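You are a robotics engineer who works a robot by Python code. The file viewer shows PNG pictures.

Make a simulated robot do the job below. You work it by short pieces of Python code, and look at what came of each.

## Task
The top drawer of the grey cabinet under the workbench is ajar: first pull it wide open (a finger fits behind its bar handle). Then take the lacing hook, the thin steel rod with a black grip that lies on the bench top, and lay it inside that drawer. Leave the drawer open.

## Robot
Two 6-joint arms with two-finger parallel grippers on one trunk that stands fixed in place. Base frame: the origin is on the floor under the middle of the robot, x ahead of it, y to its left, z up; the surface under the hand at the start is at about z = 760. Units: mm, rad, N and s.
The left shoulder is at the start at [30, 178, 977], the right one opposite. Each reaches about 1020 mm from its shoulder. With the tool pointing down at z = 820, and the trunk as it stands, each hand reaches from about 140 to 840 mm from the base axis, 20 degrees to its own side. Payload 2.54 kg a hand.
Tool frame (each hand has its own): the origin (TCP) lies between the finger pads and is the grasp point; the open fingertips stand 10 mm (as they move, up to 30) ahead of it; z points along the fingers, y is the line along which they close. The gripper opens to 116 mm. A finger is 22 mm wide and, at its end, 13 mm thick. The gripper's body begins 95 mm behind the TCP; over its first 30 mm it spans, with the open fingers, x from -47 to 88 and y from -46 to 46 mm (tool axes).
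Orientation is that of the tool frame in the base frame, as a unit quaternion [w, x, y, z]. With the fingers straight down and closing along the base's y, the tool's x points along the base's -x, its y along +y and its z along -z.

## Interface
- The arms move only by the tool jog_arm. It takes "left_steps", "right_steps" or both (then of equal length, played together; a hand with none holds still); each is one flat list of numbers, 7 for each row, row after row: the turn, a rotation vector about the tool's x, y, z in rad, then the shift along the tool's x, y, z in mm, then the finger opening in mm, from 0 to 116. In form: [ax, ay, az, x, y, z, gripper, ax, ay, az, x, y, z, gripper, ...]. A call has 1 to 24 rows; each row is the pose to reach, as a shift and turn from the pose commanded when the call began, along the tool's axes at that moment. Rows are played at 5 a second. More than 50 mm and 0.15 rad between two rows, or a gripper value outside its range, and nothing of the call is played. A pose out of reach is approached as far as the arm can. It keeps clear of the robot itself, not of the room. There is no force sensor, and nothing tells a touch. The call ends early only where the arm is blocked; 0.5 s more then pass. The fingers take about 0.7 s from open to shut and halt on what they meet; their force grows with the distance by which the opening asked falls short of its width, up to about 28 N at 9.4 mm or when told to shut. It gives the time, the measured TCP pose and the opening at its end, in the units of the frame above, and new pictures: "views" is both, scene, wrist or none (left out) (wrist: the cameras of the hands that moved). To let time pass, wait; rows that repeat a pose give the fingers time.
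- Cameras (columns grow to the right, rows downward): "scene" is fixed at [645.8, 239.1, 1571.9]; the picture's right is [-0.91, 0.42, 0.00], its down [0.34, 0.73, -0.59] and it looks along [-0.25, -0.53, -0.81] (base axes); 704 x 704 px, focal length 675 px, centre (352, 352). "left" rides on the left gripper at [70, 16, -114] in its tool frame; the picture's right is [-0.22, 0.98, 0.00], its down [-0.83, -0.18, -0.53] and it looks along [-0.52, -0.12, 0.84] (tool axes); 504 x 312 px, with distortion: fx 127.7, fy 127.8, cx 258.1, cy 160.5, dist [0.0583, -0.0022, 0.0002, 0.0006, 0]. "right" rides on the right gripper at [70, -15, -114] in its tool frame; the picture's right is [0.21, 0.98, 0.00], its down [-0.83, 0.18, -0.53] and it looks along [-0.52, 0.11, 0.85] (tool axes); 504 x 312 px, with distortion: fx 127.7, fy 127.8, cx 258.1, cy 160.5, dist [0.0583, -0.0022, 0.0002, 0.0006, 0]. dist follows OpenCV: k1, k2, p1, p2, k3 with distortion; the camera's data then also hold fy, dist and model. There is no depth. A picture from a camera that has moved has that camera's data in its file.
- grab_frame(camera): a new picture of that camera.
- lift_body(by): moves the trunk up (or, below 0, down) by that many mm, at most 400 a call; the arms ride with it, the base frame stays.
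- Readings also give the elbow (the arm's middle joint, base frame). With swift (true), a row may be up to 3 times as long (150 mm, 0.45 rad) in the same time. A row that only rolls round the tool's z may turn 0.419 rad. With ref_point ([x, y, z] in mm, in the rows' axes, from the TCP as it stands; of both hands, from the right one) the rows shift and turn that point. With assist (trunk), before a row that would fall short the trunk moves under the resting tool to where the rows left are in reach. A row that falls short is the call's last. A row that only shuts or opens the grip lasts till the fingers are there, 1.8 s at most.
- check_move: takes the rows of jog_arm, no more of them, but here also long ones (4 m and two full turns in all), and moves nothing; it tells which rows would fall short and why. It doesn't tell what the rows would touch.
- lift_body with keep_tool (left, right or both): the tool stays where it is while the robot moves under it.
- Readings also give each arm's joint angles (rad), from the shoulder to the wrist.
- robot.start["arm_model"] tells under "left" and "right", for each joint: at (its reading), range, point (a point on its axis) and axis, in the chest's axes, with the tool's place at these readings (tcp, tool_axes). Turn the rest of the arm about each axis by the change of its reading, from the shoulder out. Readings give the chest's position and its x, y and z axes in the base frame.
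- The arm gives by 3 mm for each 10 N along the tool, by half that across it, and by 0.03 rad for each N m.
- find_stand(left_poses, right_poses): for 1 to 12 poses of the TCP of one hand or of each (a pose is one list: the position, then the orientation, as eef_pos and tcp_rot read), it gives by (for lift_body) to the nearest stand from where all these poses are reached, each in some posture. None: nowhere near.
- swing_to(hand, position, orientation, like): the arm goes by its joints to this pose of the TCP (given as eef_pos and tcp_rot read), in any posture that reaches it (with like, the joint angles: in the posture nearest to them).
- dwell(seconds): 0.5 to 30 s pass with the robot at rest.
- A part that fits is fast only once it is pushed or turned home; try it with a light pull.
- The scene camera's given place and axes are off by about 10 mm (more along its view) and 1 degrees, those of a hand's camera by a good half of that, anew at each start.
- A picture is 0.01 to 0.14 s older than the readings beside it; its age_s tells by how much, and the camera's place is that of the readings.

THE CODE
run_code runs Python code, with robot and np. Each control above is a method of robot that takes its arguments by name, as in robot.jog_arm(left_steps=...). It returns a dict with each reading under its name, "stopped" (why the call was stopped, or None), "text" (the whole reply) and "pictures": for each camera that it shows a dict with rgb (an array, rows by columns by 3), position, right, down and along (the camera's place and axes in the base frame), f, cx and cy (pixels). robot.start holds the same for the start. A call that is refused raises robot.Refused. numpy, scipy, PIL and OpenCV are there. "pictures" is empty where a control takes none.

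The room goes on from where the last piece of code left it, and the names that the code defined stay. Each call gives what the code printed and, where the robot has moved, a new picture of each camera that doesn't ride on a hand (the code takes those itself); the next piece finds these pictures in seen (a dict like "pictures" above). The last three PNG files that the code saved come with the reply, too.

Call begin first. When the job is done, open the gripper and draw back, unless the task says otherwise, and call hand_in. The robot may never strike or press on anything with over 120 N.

Request:
begin()

```text
The code runs in /workdir/runs/start0.
time: 0.0
left_eef_pos: [454.6, -29.5, 955.8]
left_tcp_rot: [-0.001, -0.001, 1.0, 0.0]
left_width: 115.9
left_joint angles: [-0.45, 0.19, 0.0, 1.953, 0.0, 1.569, 0.45]
left_elbow: [93.2, 148.4, 1321.9]
right_eef_pos: [421.3, -446.8, 1015.2]
right_tcp_rot: [0.0, -0.001, 1.0, 0.001]
right_width: 116.0
right_joint angles: [0.6, 0.143, 0.0, 1.766, 0.0, 1.569, -0.6]
right_elbow: [71.5, -204.5, 1326.6]
trunk travel left (down, up): [-25.0, 515.0]
chest position: [3.0, -1.0, 975.6]
chest axes: [[1.0, -0.0004, -0.0022], [0.0004, 1.0, 0.0012], [0.0022, -0.0012, 1.0]]
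at 0 s; pictures: scene
```

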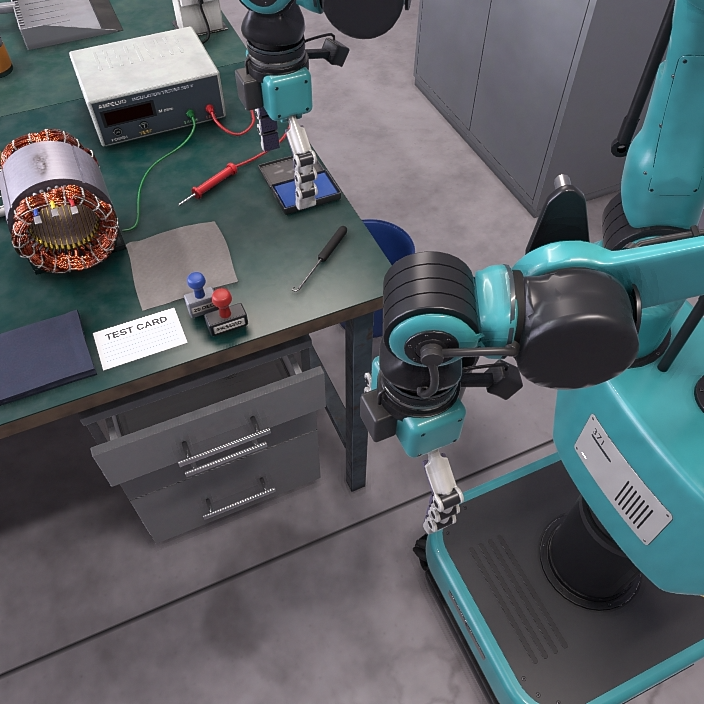

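```python
import numpy as np, json
from PIL import Image
s=robot.start
print(s.keys())
for k,v in s.items():
    if k not in('pictures','text'): print(k,v)
for k,p in s['pictures'].items():
    print(k,{a:b for a,b in p.items() if a!='rgb'})
P={}
for c in ['scene','left','right']:
    r=robot.grab_frame(camera=c)
    print(r.keys())
    p=r['pictures'][c]; P[c]=p
    print(c,{a:b for a,b in p.items() if a!='rgb'})
    im=Image.fromarray(p['rgb']); im.resize((im.width*2,im.height*2),Image.LANCZOS).save(f'{c}.png')
```

```text
dict_keys(['stopped', 'text', 'time', 'left_eef_pos', 'left_tcp_rot', 'left_width', 'left_joint angles', 'left_elbow', 'right_eef_pos', 'right_tcp_rot', 'right_width', 'right_joint angles', 'right_elbow', 'trunk travel left (down, up)', 'chest position', 'chest axes', 'pictures', 'arm_model'])
stopped None
time 0.0
left_eef_pos [454.6, -29.5, 955.8]
left_tcp_rot [-0.001, -0.001, 1.0, 0.0]
left_width 115.9
left_joint angles [-0.45, 0.19, 0.0, 1.953, 0.0, 1.569, 0.45]
left_elbow [93.2, 148.4, 1321.9]
right_eef_pos [421.3, -446.8, 1015.2]
right_tcp_rot [0.0, -0.001, 1.0, 0.001]
right_width 116.0
right_joint angles [0.6, 0.143, 0.0, 1.766, 0.0, 1.569, -0.6]
right_elbow [71.5, -204.5, 1326.6]
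trunk travel left (down, up) [-25.0, 515.0]
chest position [3.0, -1.0, 975.6]
chest axes [[1.0, -0.0004, -0.0022], [0.0004, 1.0, 0.0012], [0.0022, -0.0012, 1.0]]
arm_model {'left': {'at': [-0.45029, 0.19059, 0.0, 1.9532, -0.00035, 1.56957, 0.44995], 'range': [[-2.25147, 2.25147], [-0.90757, 1.46608], [0.0, 0.0], [0.48869, 2.9147], [-2.86234, 2.86234], [-2.00713, 2.00713], [-3.00197, 3.00197]], 'point': [[28.2, 179.1, -162.6], [27.8, 179.3, 1.2], [45.7, 170.6, 105.4], [87.4, 150.5, 348.5], [360.3, 18.6, 227.5], [450.3, -24.9, 227.7], [450.5, -25.0, 162.7]], 'axis': [[-0.0022, 0.0012, 1.0], [0.0, 0.0, 0.0], [0.0, 0.0, 0.0], [0.0, 0.0, 0.0], [-0.9003, 0.4352, -0.0025], [0.4352, 0.9003, 0.0003], [-0.0035, 0.0014, 1.0]], 'slides': [False, False, False, False, False, False, False], 'tcp': [451.2, -25.3, -17.3], 'tool_axes': [[-1.0, 0.0004, -0.0035], [0.0004, 1.0, -0.0014], [0.0035, -0.0014, -1.0]]}, 'right': {'at': [0.60022, 0.14312, 0.0, 1.76715, 0.00052, 1.56957, -0.59987], 'range': [[-2.25147, 2.25147], [-0.90757, 1.46608], [0.0, 0.0], [0.48869, 2.9147], [-2.86234, 2.86234], [-2.00713, 2.00713], [-3.00197, 3.00197]], 'point': [[28.2, -177.2, -162.2], [27.8, -177.0, 1.6], [40.1, -185.4, 106.6], [68.7, -205.1, 351.7], [333.0, -386.0, 288.8], [415.5, -442.5, 289.1], [415.7, -442.6, 224.1]], 'axis': [[0.0022, -0.0012, -1.0], [0.0, 0.0, 0.0], [0.0, 0.0, 0.0], [0.0, 0.0, 0.0], [0.8252, -0.5649, 0.0025], [0.5649, 0.8252, 0.0008], [0.0034, -0.0014, -1.0]], 'slides': [False, False, False, False, False, False, False], 'tcp': [416.4, -442.8, 44.1], 'tool_axes': [[-1.0, 0.0005, -0.0034], [0.0004, 1.0, -0.0014], [0.0034, -0.0014, -1.0]]}}
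scene {'position': array([ 645.8,  239.1, 1571.9]), 'right': array([-0.9066,  0.422 ,  0.    ]), 'down': array([ 0.3417,  0.7341, -0.5869]), 'along': array([-0.2476, -0.5321, -0.8097]), 'f': 675.2, 'cx': 352.0, 'cy': 352.0, 'age_s': 0.036}
right {'position': array([ 351.2, -460. , 1131. ]), 'right': array([-2.144e-01,  9.768e-01,  6.000e-04]), 'down': array([0.8259, 0.1809, 0.534 ]), 'along': array([ 0.5215,  0.115 , -0.8455]), 'f': 127.7, 'cx': 258.1, 'cy': 160.5, 'fy': 127.8, 'dist': array([ 0.0583, -0.0022,  0.0002,  0.0006,  0.    ]), 'model': 'radial', 'age_s': 0.036}
left {'position': array([ 384.7,  -13.1, 1069. ]), 'right': array([2.151e-01, 9.766e-01, 5.000e-04]), 'down': array([ 0.8269, -0.1824,  0.5319]), 'along': array([ 0.5196, -0.114 , -0.8467]), 'f': 127.7, 'cx': 258.1, 'cy': 160.5, 'fy': 127.8, 'dist': array([ 0.0583, -0.0022,  0.0002,  0.0006,  0.    ]), 'model': 'radial', 'age_s': 0.036}
dict_keys(['stopped', 'text', 'taken', 'pictures'])
scene {'position': array([ 645.8,  239.1, 1571.9]), 'right': array([-0.9066,  0.422 ,  0.    ]), 'down': array([ 0.3417,  0.7341, -0.5869]), 'along': array([-0.2476, -0.5321, -0.8097]), 'f': 675.2, 'cx': 352.0, 'cy': 352.0, 'age_s': 0.036}
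dict_keys(['stopped', 'text', 'taken', 'pictures'])
left {'position': array([ 384.7,  -13.1, 1069. ]), 'right': array([2.151e-01, 9.766e-01, 5.000e-04]), 'down': array([ 0.8269, -0.1824,  0.5319]), 'along': array([ 0.5196, -0.114 , -0.8467]), 'f': 127.7, 'cx': 258.1, 'cy': 160.5, 'fy': 127.8, 'dist': array([ 0.0583, -0.0022,  0.0002,  0.0006,  0.    ]), 'model': 'radial', 'age_s': 0.036}
dict_keys(['stopped', 'text', 'taken', 'pictures'])
right {'position': array([ 351.2, -460. , 1131. ]), 'right': array([-2.144e-01,  9.768e-01,  6.000e-04]), 'down': array([0.8259, 0.1809, 0.534 ]), 'along': array([ 0.5215,  0.115 , -0.8455]), 'f': 127.7, 'cx': 258.1, 'cy': 160.5, 'fy': 127.8, 'dist': array([ 0.0583, -0.0022,  0.0002,  0.0006,  0.    ]), 'model': 'radial', 'age_s': 0.036}
at 0 s; pictures: scene.png, left.png, right.png
```

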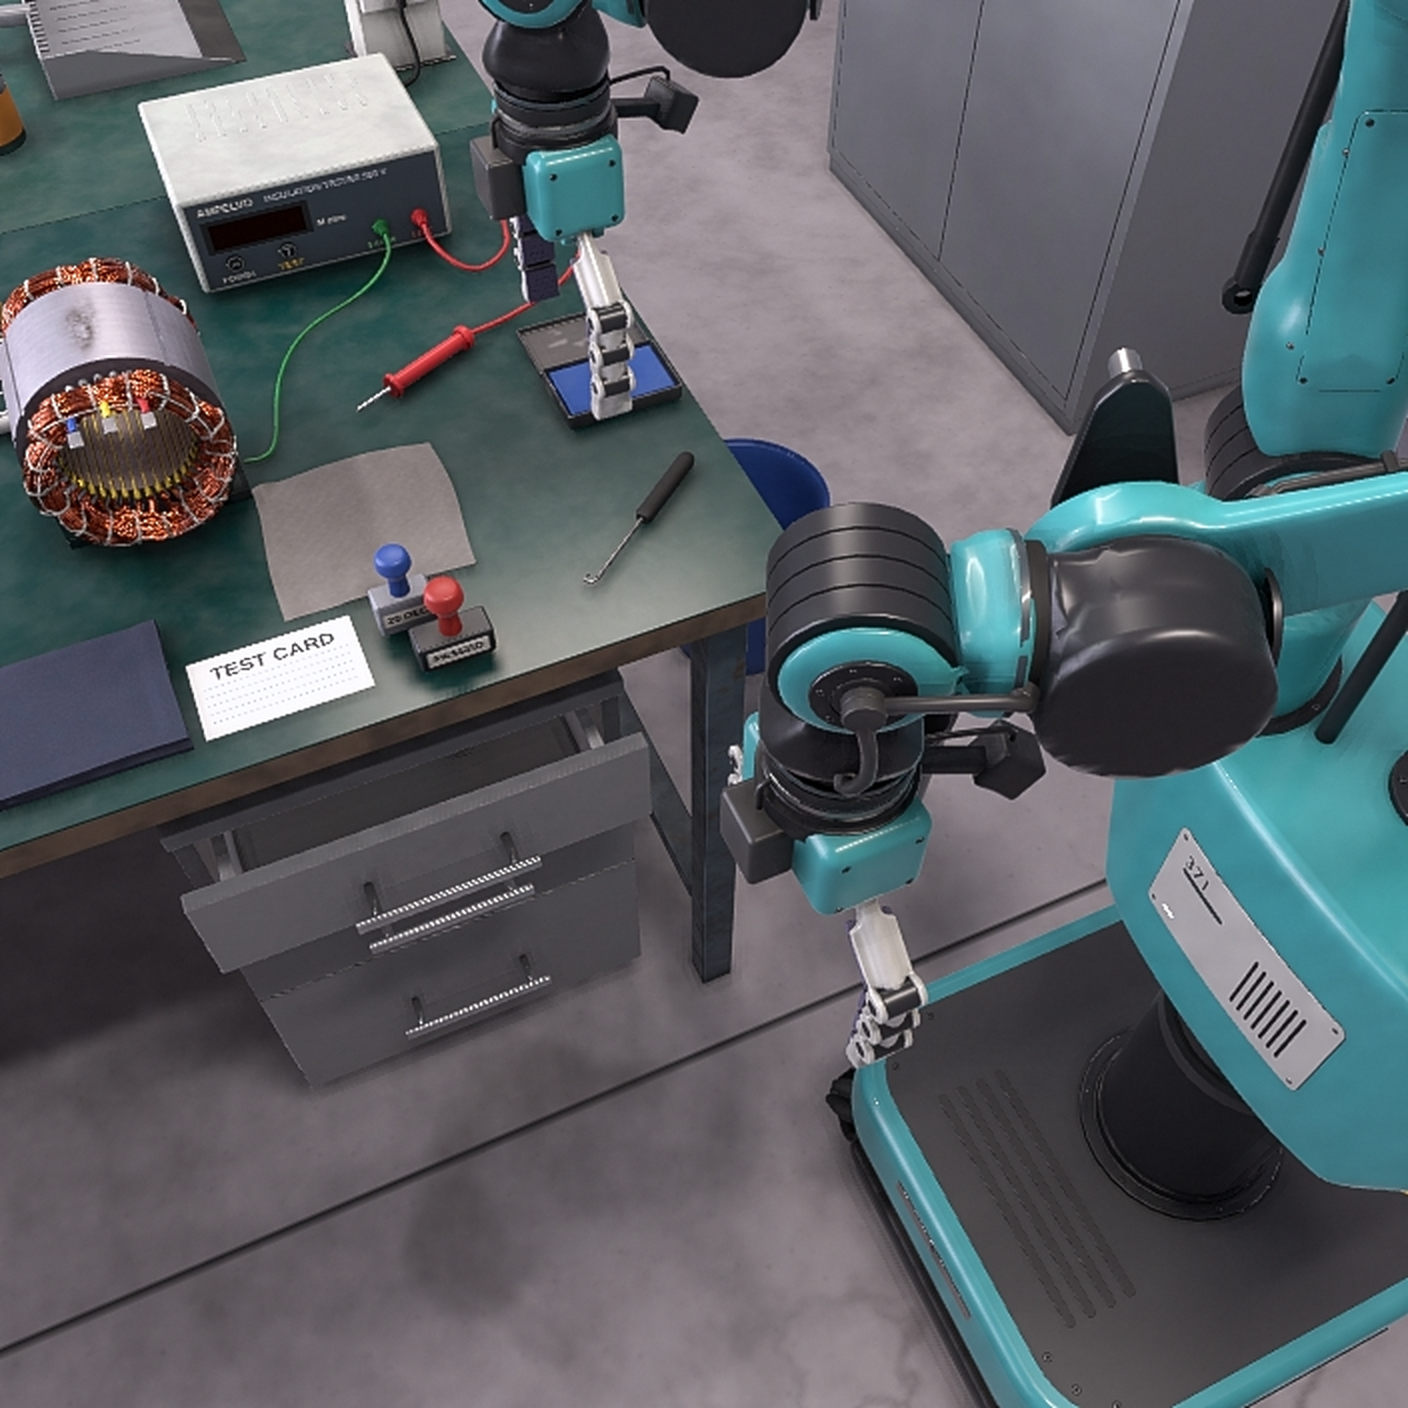

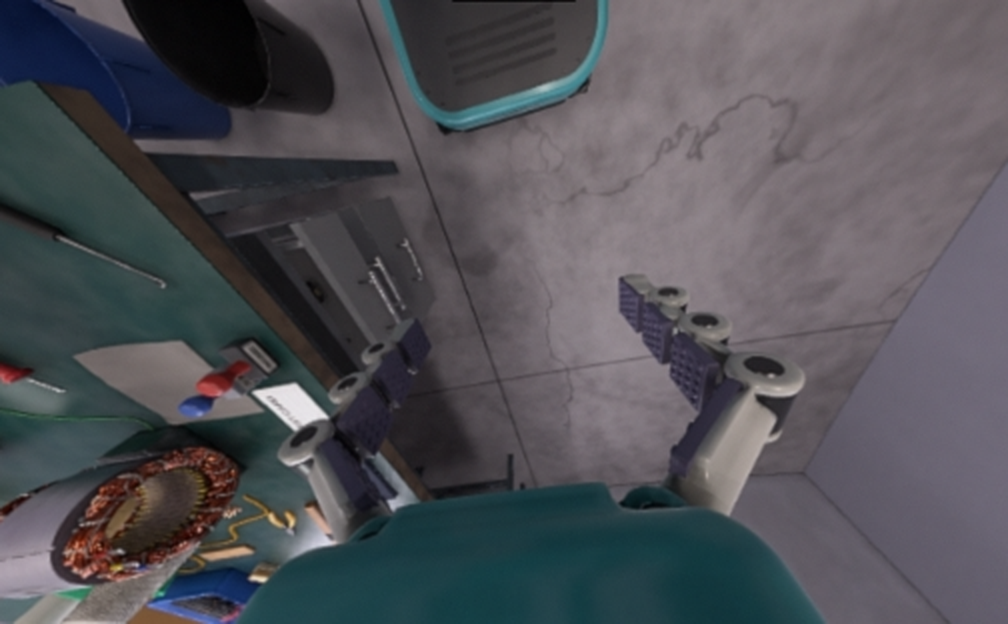

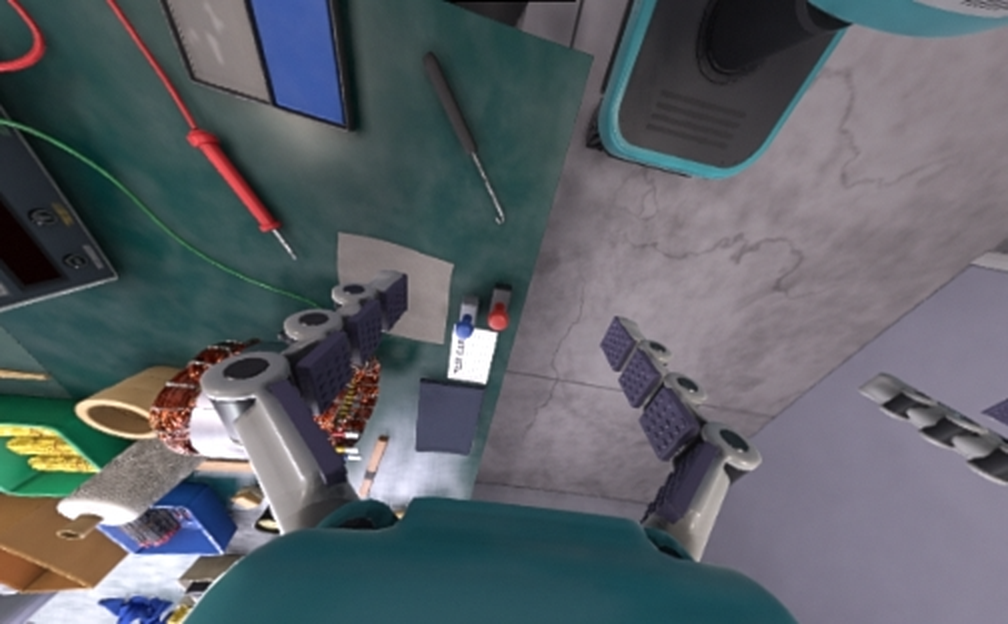

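```python
import cv2
from scipy.spatial.transform import Rotation as Rot
from scipy.optimize import least_squares
def ray(p,u,v):
    if 'dist' in p:
        K=np.array([[p['f'],0,p['cx']],[0,p['fy'],p['cy']],[0,0,1]])
        xy=cv2.undistortPointsIter(np.array([[[u,v]]],float),K,np.array(p['dist'],float),None,None,(cv2.TERM_CRITERIA_COUNT|cv2.TERM_CRITERIA_EPS,100,1e-9))[0,0]
    else:
        xy=[(u-p['cx'])/p['f'],(v-p['cy'])/p['f']]
    d=p['along']+xy[0]*p['right']+xy[1]*p['down']
    return np.array(p['position'],float),d/np.linalg.norm(d)
def proj(p,X):
    X=np.atleast_2d(np.array(X,float))-p['position']
    c=np.stack([X@p['right'],X@p['down'],X@p['along']],1)
    if 'dist' in p:
        K=np.array([[p['f'],0,p['cx']],[0,p['fy'],p['cy']],[0,0,1]])
        return cv2.projectPoints(c,np.zeros(3),np.zeros(3),K,np.array(p['dist'],float))[0][:,0]
    return np.stack([p['cx']+p['f']*c[:,0]/c[:,2],p['cy']+p['f']*c[:,1]/c[:,2]],1)
def onplane(p,u,v,val,ax=2):
    o,d=ray(p,u,v); return o+d*(val-o[ax])/d[ax]
def tri(*obs):
    A=np.zeros((3,3));b=np.zeros(3);rs=[]
    for p,u,v in obs:
        o,d=ray(p,u,v);M=np.eye(3)-np.outer(d,d);A+=M;b+=M@o;rs.append((o,M))
    X=np.linalg.solve(A,b)
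    return X.round(1),[round(float(np.linalg.norm(M@(X-o))),1) for o,M in rs]
from PIL import ImageDraw
def crop(p,box,sc,name,grid=None,gamma=1.0,pts=None):
    a=p['rgb']
    if gamma!=1: a=(255*(a/255.)**gamma).astype(np.uint8)
    im=Image.fromarray(a).crop(box); im=im.resize((im.width*sc,im.height*sc),Image.BICUBIC)
    d=ImageDraw.Draw(im)
    if grid:
        for x in range(-(-box[0]//grid)*grid,box[2],grid):
            X=(x-box[0]+.5)*sc; d.line([X,0,X,8],fill='yellow'); d.text((X+2,8),str(x),fill='yellow')
        for y in range(-(-box[1]//grid)*grid,box[3],grid):
            Y=(y-box[1]+.5)*sc; d.line([0,Y,8,Y],fill='yellow'); d.text((10,Y-4),str(y),fill='yellow')
    if pts is not None:
        for u,v in pts:
            X=(u-box[0]+.5)*sc;Y=(v-box[1]+.5)*sc; d.ellipse([X-3,Y-3,X+3,Y+3],outline='red')
    im.save(name)
crop(P['scene'],(60,300,380,560),4,'a.png',20,0.7)
crop(P['left'],(60,60,240,220),7,'b.png',20,0.7)
S,L,R=P['scene'],P['left'],P['right']
print('hook tip',tri((S,294,290),(L,81,142),(R,250,110)))
print('grip front',tri((S,321.5,259),(L,28,118),(R,236,76)))
print('grip end',tri((S,344,227),(R,214.5,27)))
print('bench corner',tri((L,17,41),(R,296,28)))
print('card corner',tri((S,187,342),(L,148,191),(R,248.5,165)))
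for uv in [(294,290),(321.5,259),(344,227),(0,424),(382,296),(187,342)]:
    print(uv,onplane(S,*uv,760).round())
```

```text
hook tip (array([ 428. , -462.7,  751.7]), [9.3, 7.2, 3.6])
grip front (array([ 360.6, -508.6,  752.1]), [10.8, 8.1, 4.7])
grip end (array([ 285.1, -571. ,  728.2]), [0.5, 0.5])
bench corner (array([ 257.8, -401.7,  750.4]), [3.3, 3.3])
card corner (array([ 615.5, -434.8,  746.4]), [6.5, 5.2, 2.9])
(294, 290) [ 430. -444.  760.]
(321.5, 259) [ 363. -487.  760.]
(344, 227) [ 298. -540.  760.]
(0, 424) [ 889. -388.  760.]
(382, 296) [ 308. -374.  760.]
(187, 342) [ 614. -416.  760.]
at 0 s; pictures: a.png, b.png
```

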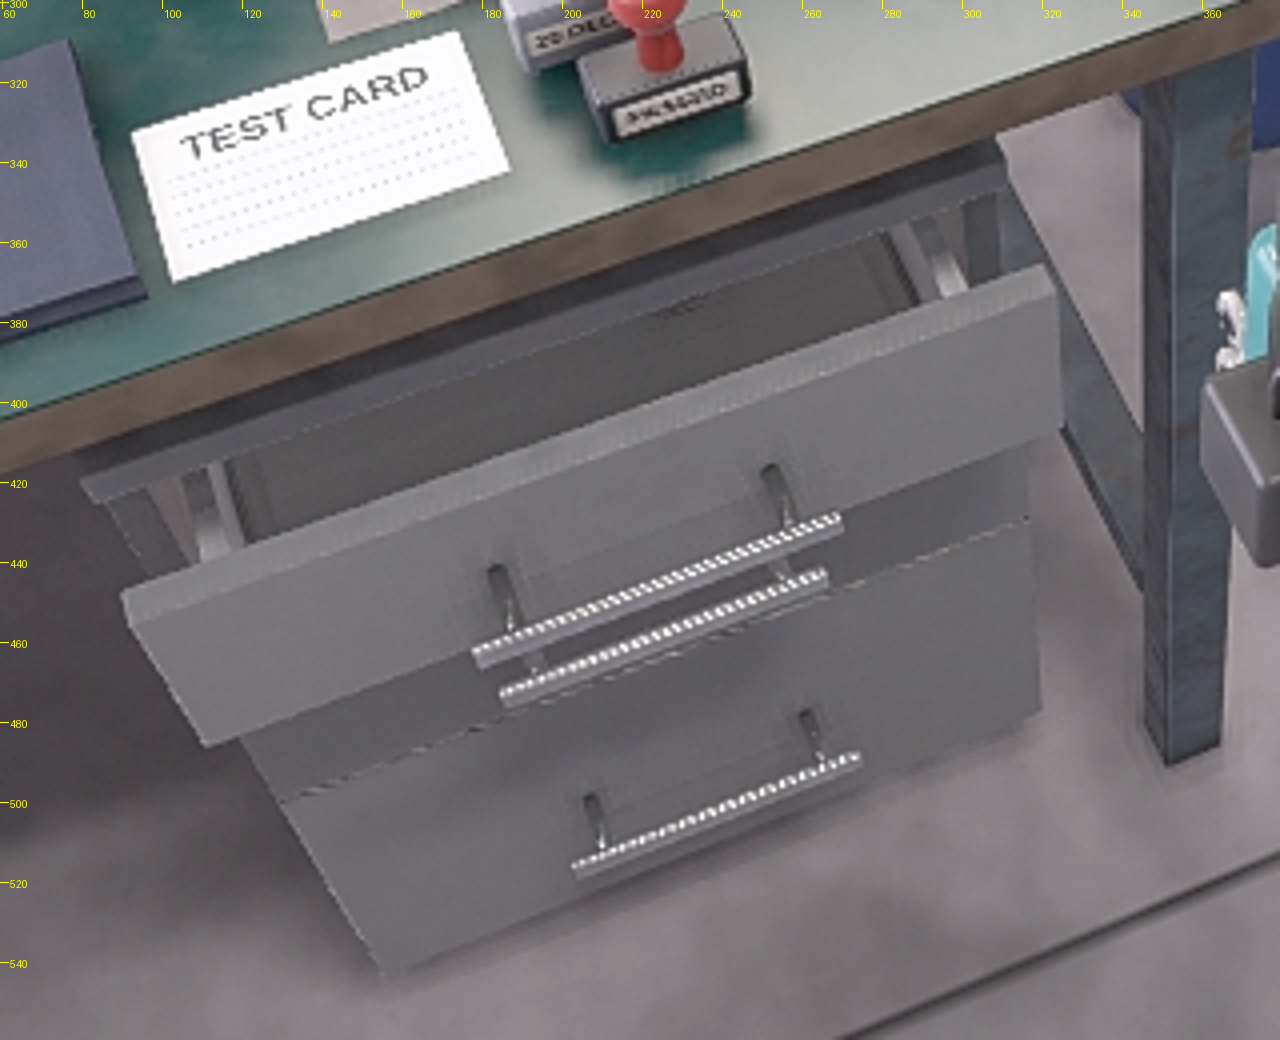

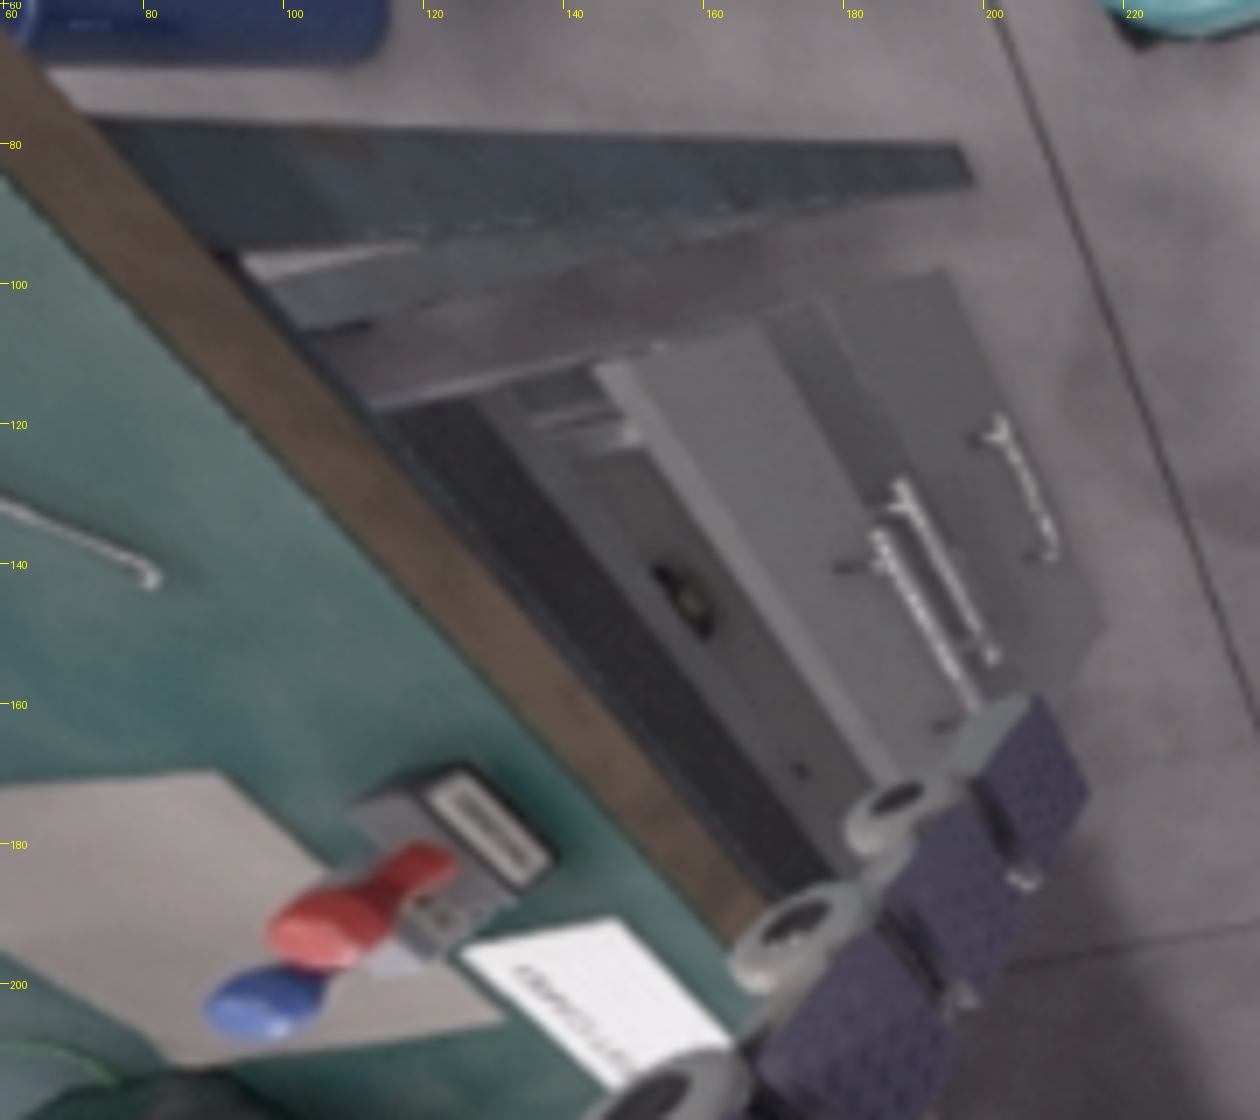

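```python
print('handle end',tri((S,269,430),(L,184.7,135.5)))
print('post1 base',tri((S,252,417),(L,179,140.5)))
print('post2 base',tri((S,183.5,442),(L,193,163)))
print('front top corner',tri((S,323,371),(L,148.5,111)))
print('front bottom corner',tri((S,325,406),(L,167,105)))
print('h2 end',tri((S,266,444),(L,188,128)), tri((S,185,474),(L,201.5,154)))
print('h3 end',tri((S,274,489),(L,202,119)), tri((S,203,517),(L,210,139)))
print('leg foot',tri((S,364,485),(L,196.5,80)), tri((S,351,491),(L,198.5,85.5)))
print('cab foot',tri((S,319.5,476),(L,194.5,98)))
```

```text
handle end (array([ 526.5, -374.2,  510.2]), [8.3, 8.3])
post1 base (array([ 544.4, -413.7,  507.5]), [8.0, 8.0])
post2 base (array([ 673.7, -417.8,  502.5]), [6.1, 6.1])
front top corner (array([ 404.1, -401.2,  583. ]), [6.1, 6.1])
front bottom corner (array([ 401.6, -411.2,  453.3]), [9.3, 9.3])
h2 end (array([ 527.6, -430.9,  363.5]), [9.0, 9.0]) (array([ 695.7, -437.1,  359.2]), [7.9, 7.9])
h3 end (array([ 532. , -437.3,  142.2]), [10.5, 10.5]) (array([ 701.8, -472.4,   80.8]), [12.7, 12.7])
leg foot (array([ 302. , -439.5,  -50.3]), [11.6, 11.6]) (array([ 334.3, -451.3,  -78.1]), [12.8, 12.8])
cab foot (array([ 404.7, -483.8,    9.8]), [10.8, 10.8])
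at 0 s; pictures: none, as the robot has not moved
```

```python
ST=dict(robot.start)
def q2R(q): return Rot.from_quat([q[1],q[2],q[3],q[0]])
def R2q(r):
    q=r.as_quat(); return [float(q[3]),float(q[0]),float(q[1]),float(q[2])]
def pose(h): return np.array(ST[h+'_eef_pos'],float),q2R(ST[h+'_tcp_rot'])
CMD={h:pose(h) for h in('left','right')}
GR={'left':116.,'right':116.}
DOWN=q2R([0,0,1,0])
def tilt(t,yaw=0): return Rot.from_euler('z',yaw,degrees=True)*Rot.from_euler('x',-t,degrees=True)*DOWN
print(tilt(45).as_matrix().round(2))
def mkrows(h,p,r,g=None,step=30,astep=0.1,hold=0):
    p0,r0=CMD[h]; p=np.array(p,float)
    if g is None: g=GR[h]
    d=r0.inv().apply(p-p0); rv=(r0.inv()*r).as_rotvec()
    n=int(max(1,np.ceil(np.linalg.norm(d)/step),np.ceil(np.linalg.norm(rv)/astep)))
    rows=[list(rv*i/n)+list(d*i/n)+[g] for i in range(1,n+1)]
    return rows+[rows[-1]]*hold
def flat(rows): return [float(x) for r in rows for x in r]
def show(r,h):
    print('t',r.get('time'),'stopped',r['stopped'],h,r[h+'_eef_pos'],r[h+'_tcp_rot'],'w',r[h+'_width'],'j',r[h+'_joint angles'],'elb',r[h+'_elbow'],'chest',r['chest position'])
def move(h,p,r=None,g=None,step=30,astep=0.1,hold=0,views='none'):
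    if r is None: r=CMD[h][1]
    rows=mkrows(h,p,r,g,step,astep,hold)
    assert len(rows)<=24,len(rows)
    res=robot.jog_arm(**{h+'_steps':flat(rows)},views=views)
    ST.update({k:v for k,v in res.items() if k!='pictures'})
    if g is not None: GR[h]=g
    CMD[h]=(np.array(p,float),r)
    show(res,h)
    pm,rm=pose(h)
    print('  err',(pm-np.array(p)).round(1),'ang',np.degrees((r.inv()*rm).as_rotvec()).round(2))
    if res['stopped']: print(res['text']); CMD[h]=pose(h)
    return res
def check(h,wps):
    p0,r0=CMD[h]; rows=[]
    for p,r in wps:
        rows.append(list((r0.inv()*r).as_rotvec())+list(r0.inv().apply(np.array(p,float)-p0))+[GR[h]])
    print(robot.check_move(**{h+'_steps':flat(rows)})['text'])
for t in (20,30,45):
    check('left',[([560,-180,720],tilt(t)),([611,-330,590],tilt(t)),([611,-375,510],tilt(t)),([611,-200,510],tilt(t)),([611,0,510],tilt(t))])
```

```text
[[-1.    0.    0.  ]
 [ 0.    0.71 -0.71]
 [-0.   -0.71 -0.71]]
left hand would fall short: row 2, 3, 4 (row 2: joint 2 at its end (1 is at the shoulder); short by 4.0 mm and 0.0 rad; another posture of the arm reaches the last pose; with assist the robot looks for a place from which the rows are in reach)
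left hand would fall short: row 3, 4, 5 (row 3: joint 2 at its end (1 is at the shoulder); short by 88.0 mm and 0.0 rad; another posture of the arm reaches the last pose; with assist the robot looks for a place from which the rows are in reach)
left hand would fall short: row 2, 3, 4, 5 (row 2: joint 2 at its end (1 is at the shoulder); short by 8.0 mm and 0.0 rad; no clear posture reaches the last pose from here; it does with the tool turned by [0.262, 0.0, 0.0] rad about the base axes; with assist the robot looks for a place from which the rows are in reach)
at 0 s; pictures: scene
```

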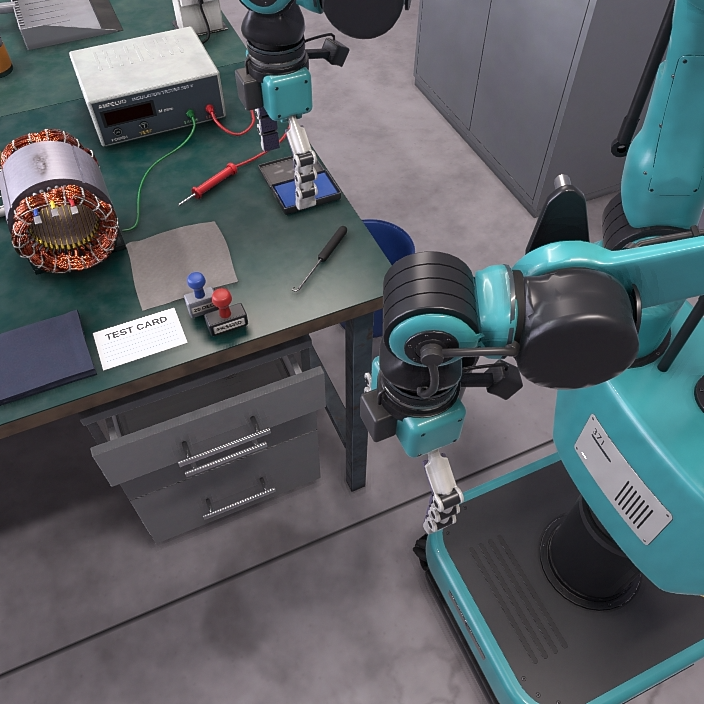

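```python
r=move('left',[400,380,960],tilt(0,20),step=35)
for t in (10,20,30,40):
    print(t); check('right',[([480,-250,1000],tilt(0)),([600,-200,720],tilt(t)),([611,-330,590],tilt(t)),([611,-375,510],tilt(t)),([611,-200,510],tilt(t)),([611,-50,510],tilt(t))])
```

```text
t 3.8 stopped None left [400.3, 381.2, 959.4] [0.0, -0.17, 0.985, 0.001] w 115.9 j [0.504, 0.054, 0.0, 1.957, -0.002, 1.567, -0.161] elb [46.5, 185.4, 1330.3] chest [2.2, -0.5, 975.4]
  err [ 0.3  1.2 -0.6] ang [-0.11 -0.02  0.42]
10
every row is in reach
20
every row is in reach
30
right hand would fall short: row 6 (row 6: joint 2 at its end (1 is at the shoulder); short by 85.0 mm and 0.0 rad; no clear posture reaches the last pose from here; it does with the tool turned by [0.262, 0.0, 0.0] rad about the base axes; with assist the robot looks for a place from which the rows are in reach)
40
right hand would fall short: row 4, 5, 6 (row 4: joint 2 at its end (1 is at the shoulder); short by 13.0 mm and 0.0 rad; no clear posture reaches the last pose from here; it does with the tool turned by [0.192, -0.14, 0.122] rad about the base axes; with assist the robot looks for a place from which the rows are in reach)
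at 4 s; pictures: scene
```

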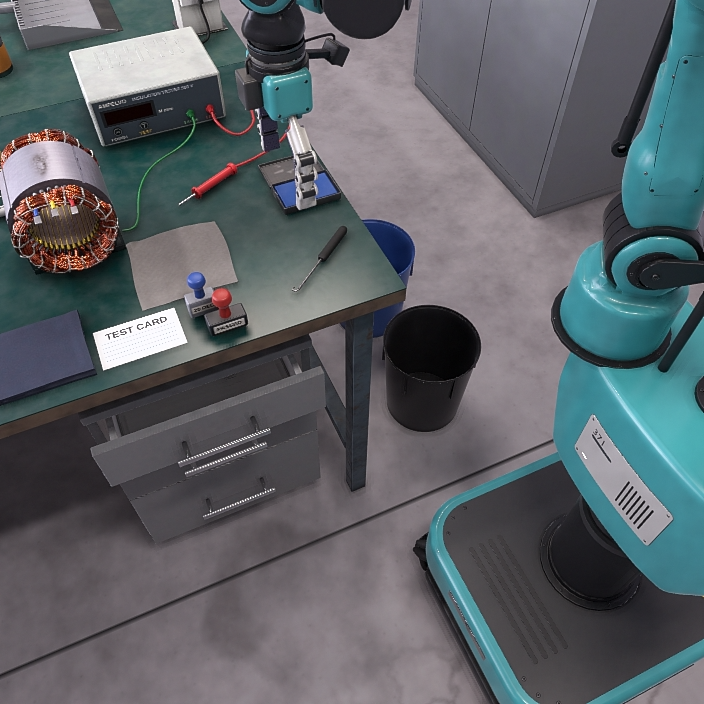

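```python
V=[R]
def snap(name=None,sc=3,gamma=0.8,cam='right'):
    p=robot.grab_frame(camera=cam)['pictures'][cam]; V.append(p)
    if name: crop(p,(0,0,504,312),sc,name,20,gamma)
    print('view',len(V)-1,p['position'])
    return p
move('right',[520,-230,1000],tilt(0),hold=1); snap('a.png')
move('right',[600,-200,800],tilt(20),hold=1); snap('b.png')
move('right',[610,-240,660],tilt(20),hold=1); snap('c.png')
```

```text
t 6.5 stopped None right [518.0, -230.8, 1002.3] [0.0, -0.001, 1.0, 0.0] w 116.0 j [0.108, 0.201, 0.0, 1.801, 0.002, 1.571, -0.108] elb [101.1, -185.7, 1325.1] chest [2.3, 0.0, 975.4]
  err [-2.  -0.8  2.3] ang [ 0.    0.   -0.11]
view 1 [ 448.2 -245.4 1117.3]
t 8.7 stopped None right [598.7, -196.2, 804.1] [-0.001, 0.002, 0.985, -0.174] w 116.0 j [-0.113, 0.686, 0.0, 2.288, -0.347, 1.609, 0.112] elb [254.3, -152.1, 1251.9] chest [2.2, 0.1, 976.5]
  err [-1.3  3.8  4.1] ang [0.04 0.15 0.21]
view 2 [ 527.7 -172.3  915.8]
t 10.3 stopped None right [607.1, -235.3, 664.3] [-0.001, 0.002, 0.985, -0.174] w 116.0 j [-0.044, 0.991, 0.0, 2.56, -0.347, 1.585, 0.045] elb [327.0, -162.5, 1173.5] chest [2.4, 0.1, 976.5]
  err [-2.9  4.7  4.3] ang [0.04 0.15 0.21]
view 3 [ 536.5 -210.9  778.4]
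at 10 s; pictures: scene, a.png, b.png, c.png
```

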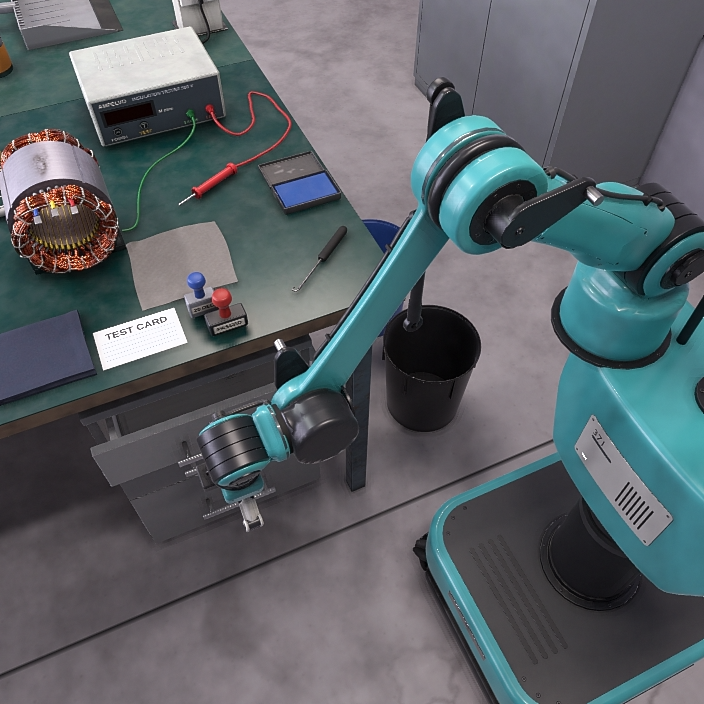

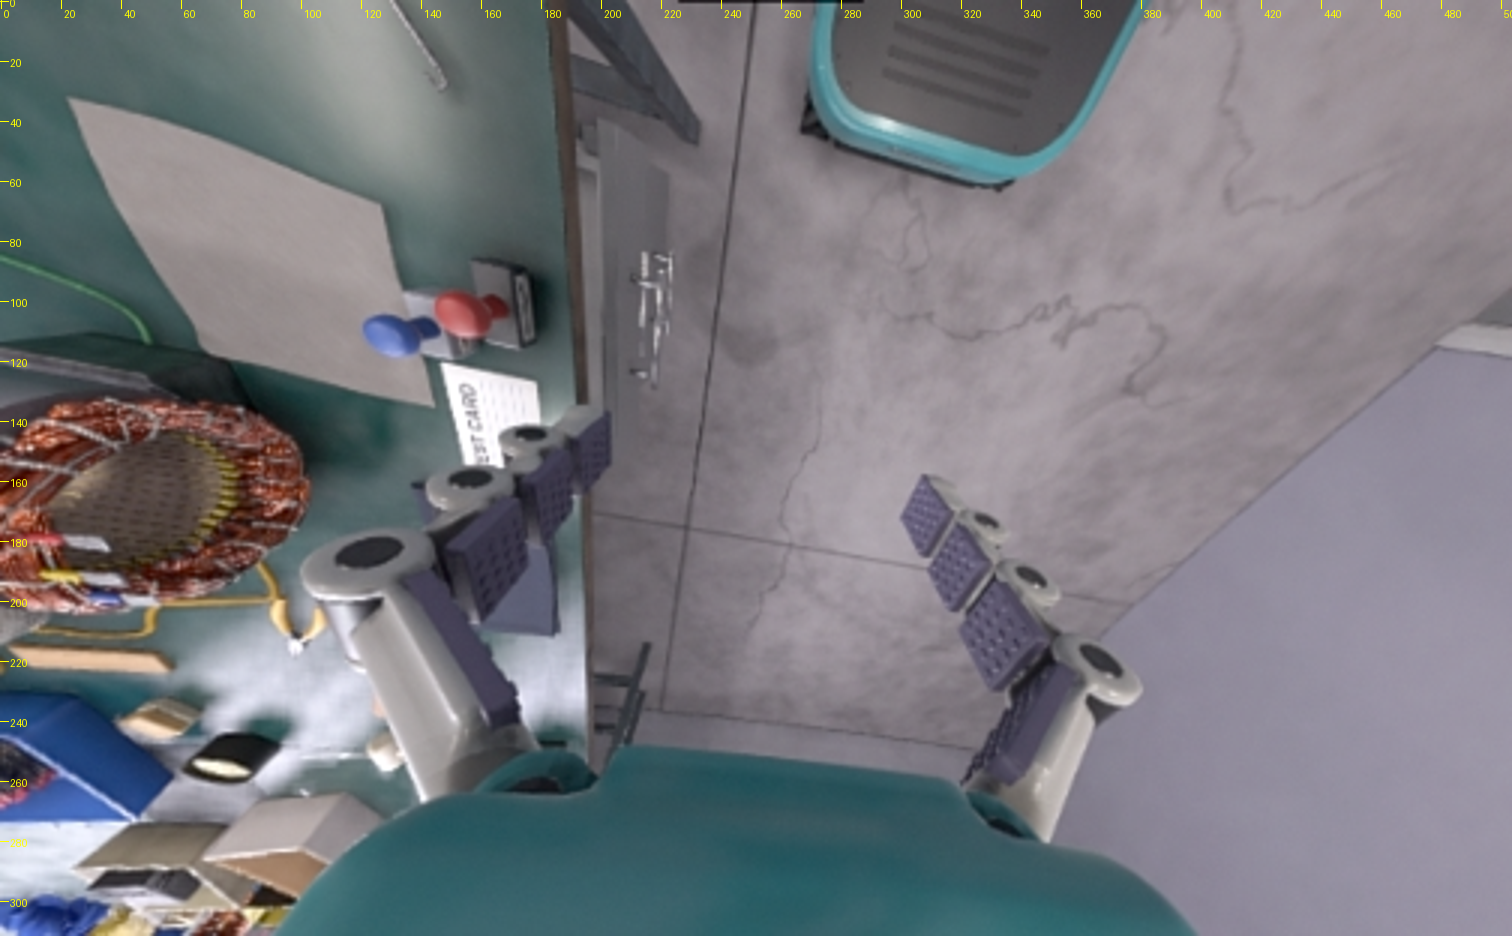

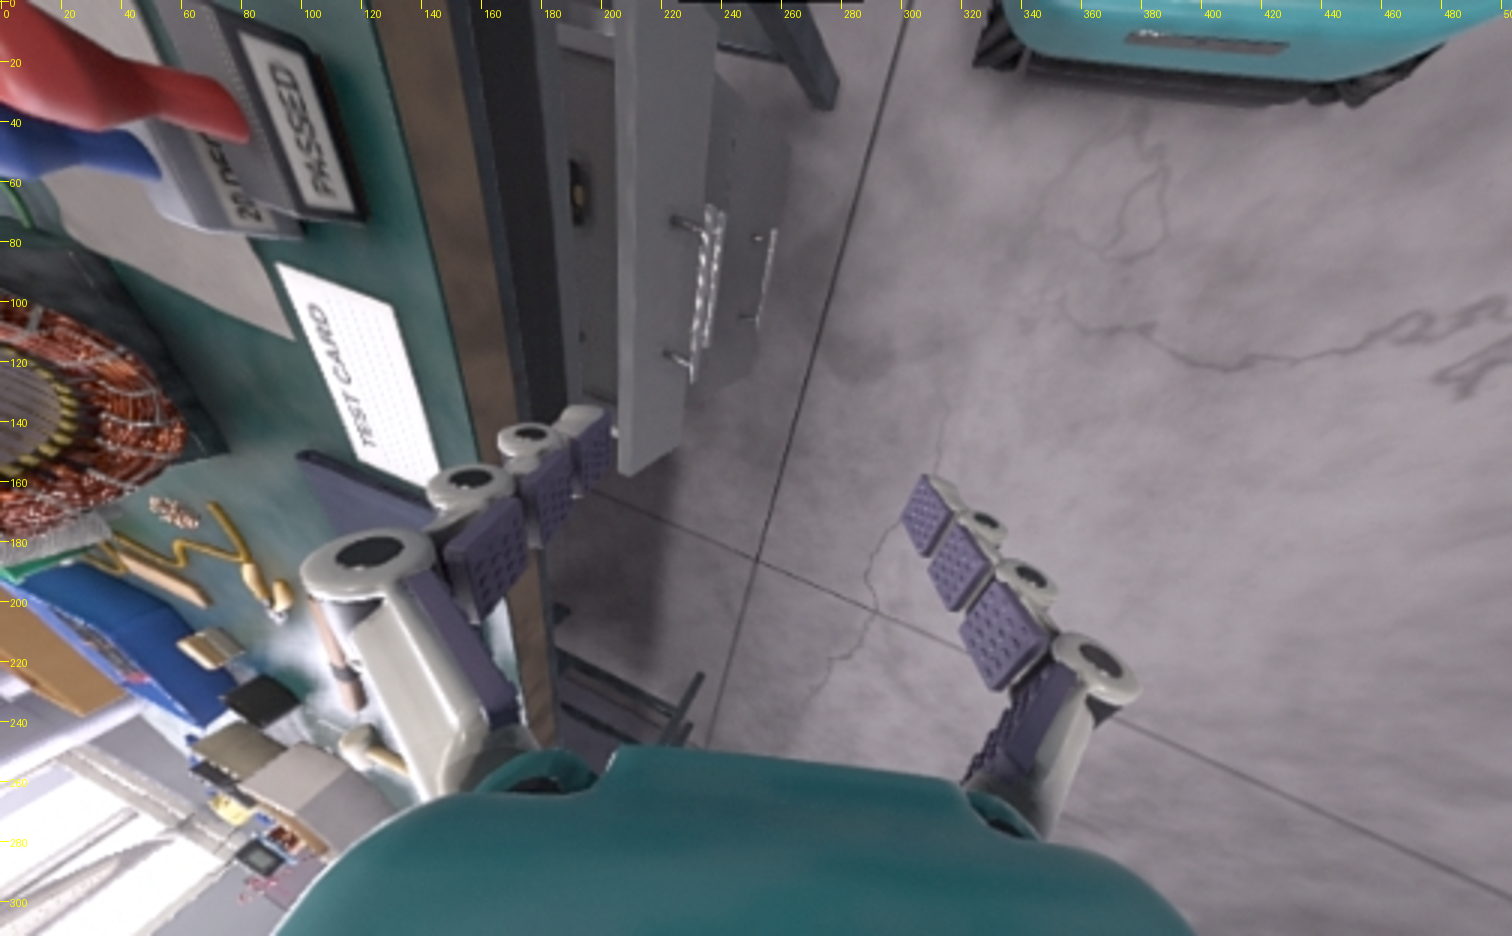

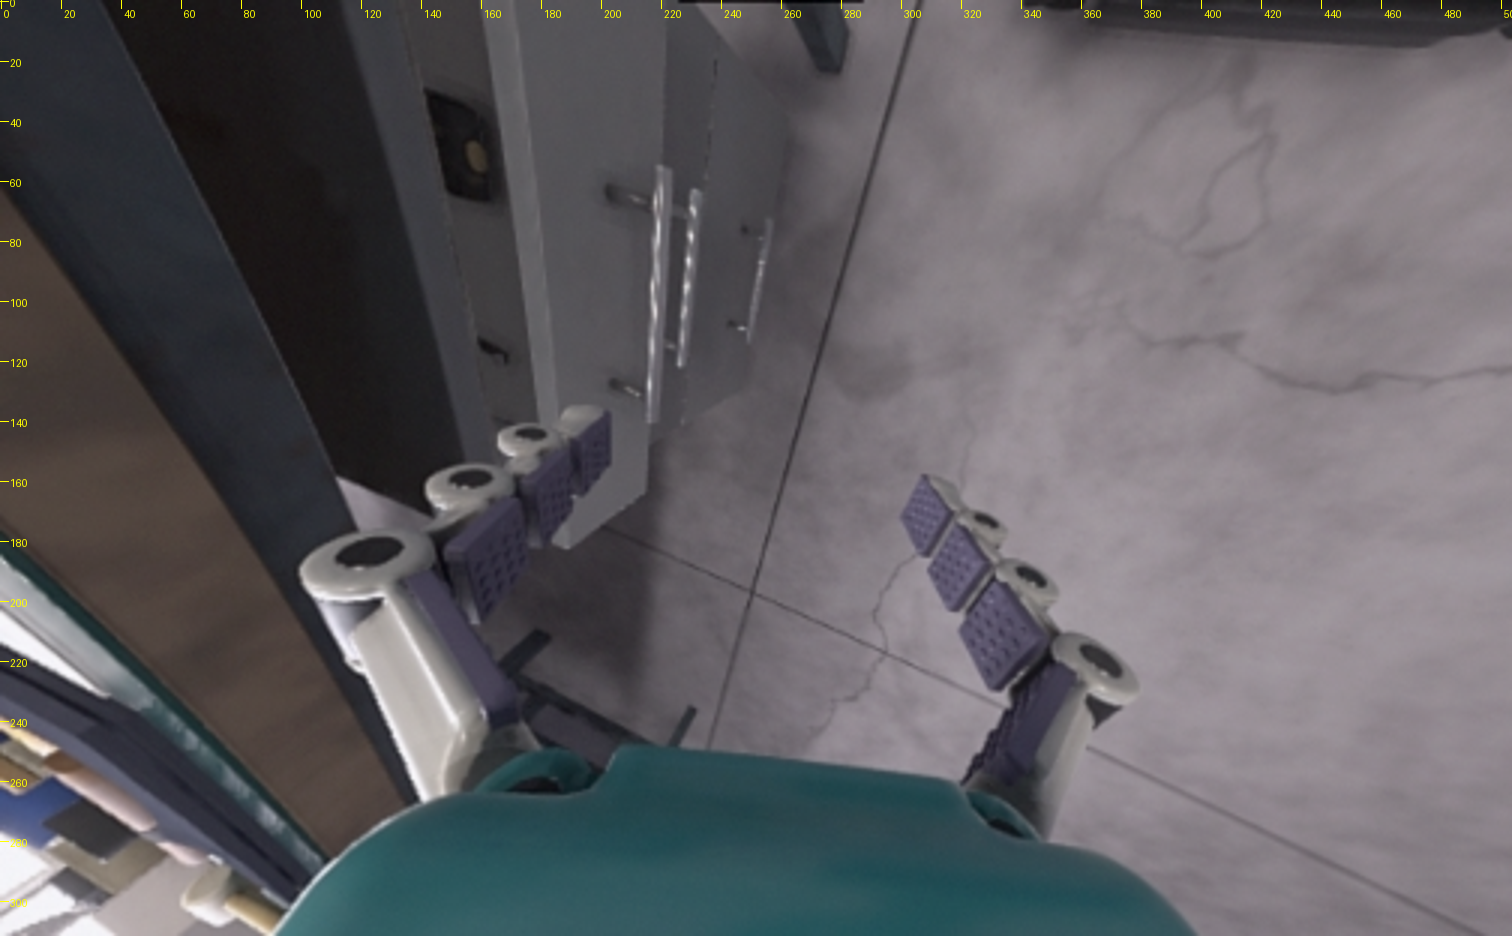

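```python
_move=move
def move(h,p,r=None,g=None,**k):
    if r is None: r=CMD[h][1]
    CMD[h]=pose(h)
    return _move(h,p,r,g,**k)
V3=V[3];V2=V[2]
print('end1',tri((V2,235.5,68),(V3,220.3,55)))
print('end2',tri((V2,230,126.5),(V3,216.7,140)))
print('post1',tri((V2,224.5,73),(V3,202.5,63)))
print('post2',tri((V2,222,117.5),(V3,204,127.3)))
print('front top far corner',tri((V2,210,157.5),(V3,189,182)))
print('front bot far corner',tri((V2,226,148),(V3,214.5,163.5)))
move('right',[590,-130,620],tilt(20),hold=1); snap('a.png')
move('right',[600,-270,580],tilt(20),hold=1); snap('b.png')
```

```text
end1 (array([ 516.8, -403.6,  488. ]), [0.8, 0.8])
end2 (array([ 687.9, -390. ,  512.7]), [1.4, 1.4])
post1 (array([ 536.7, -421. ,  518.6]), [0.2, 0.2])
post2 (array([ 663.2, -420.7,  519.9]), [0.1, 0.1])
front top far corner (array([ 800.2, -422.3,  577.8]), [1.0, 1.0])
front bot far corner (array([ 811.6, -429.9,  458.1]), [0.3, 0.3])
t 11.7 stopped None right [589.6, -132.0, 619.0] [0.001, -0.001, 0.984, -0.177] w 116.0 j [-0.23, 1.1, 0.0, 2.641, -0.347, 1.646, 0.215] elb [337.2, -107.0, 1137.5] chest [2.5, 0.4, 976.5]
  err [-0.4 -2.  -1. ] ang [ 0.39 -0.13 -0.09]
view 4 [ 518.5 -106.2  731.8]
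t 13.6 stopped None right [601.0, -272.3, 575.5] [0.002, -0.001, 0.985, -0.171] w 116.0 j [0.021, 1.199, 0.0, 2.704, -0.342, 1.557, -0.023] elb [354.5, -183.9, 1103.8] chest [2.6, -0.1, 976.5]
  err [ 1.  -2.3 -4.5] ang [-0.3  -0.25 -0.07]
view 5 [ 531.  -248.3  688.1]
at 14 s; pictures: scene, a.png, b.png
```

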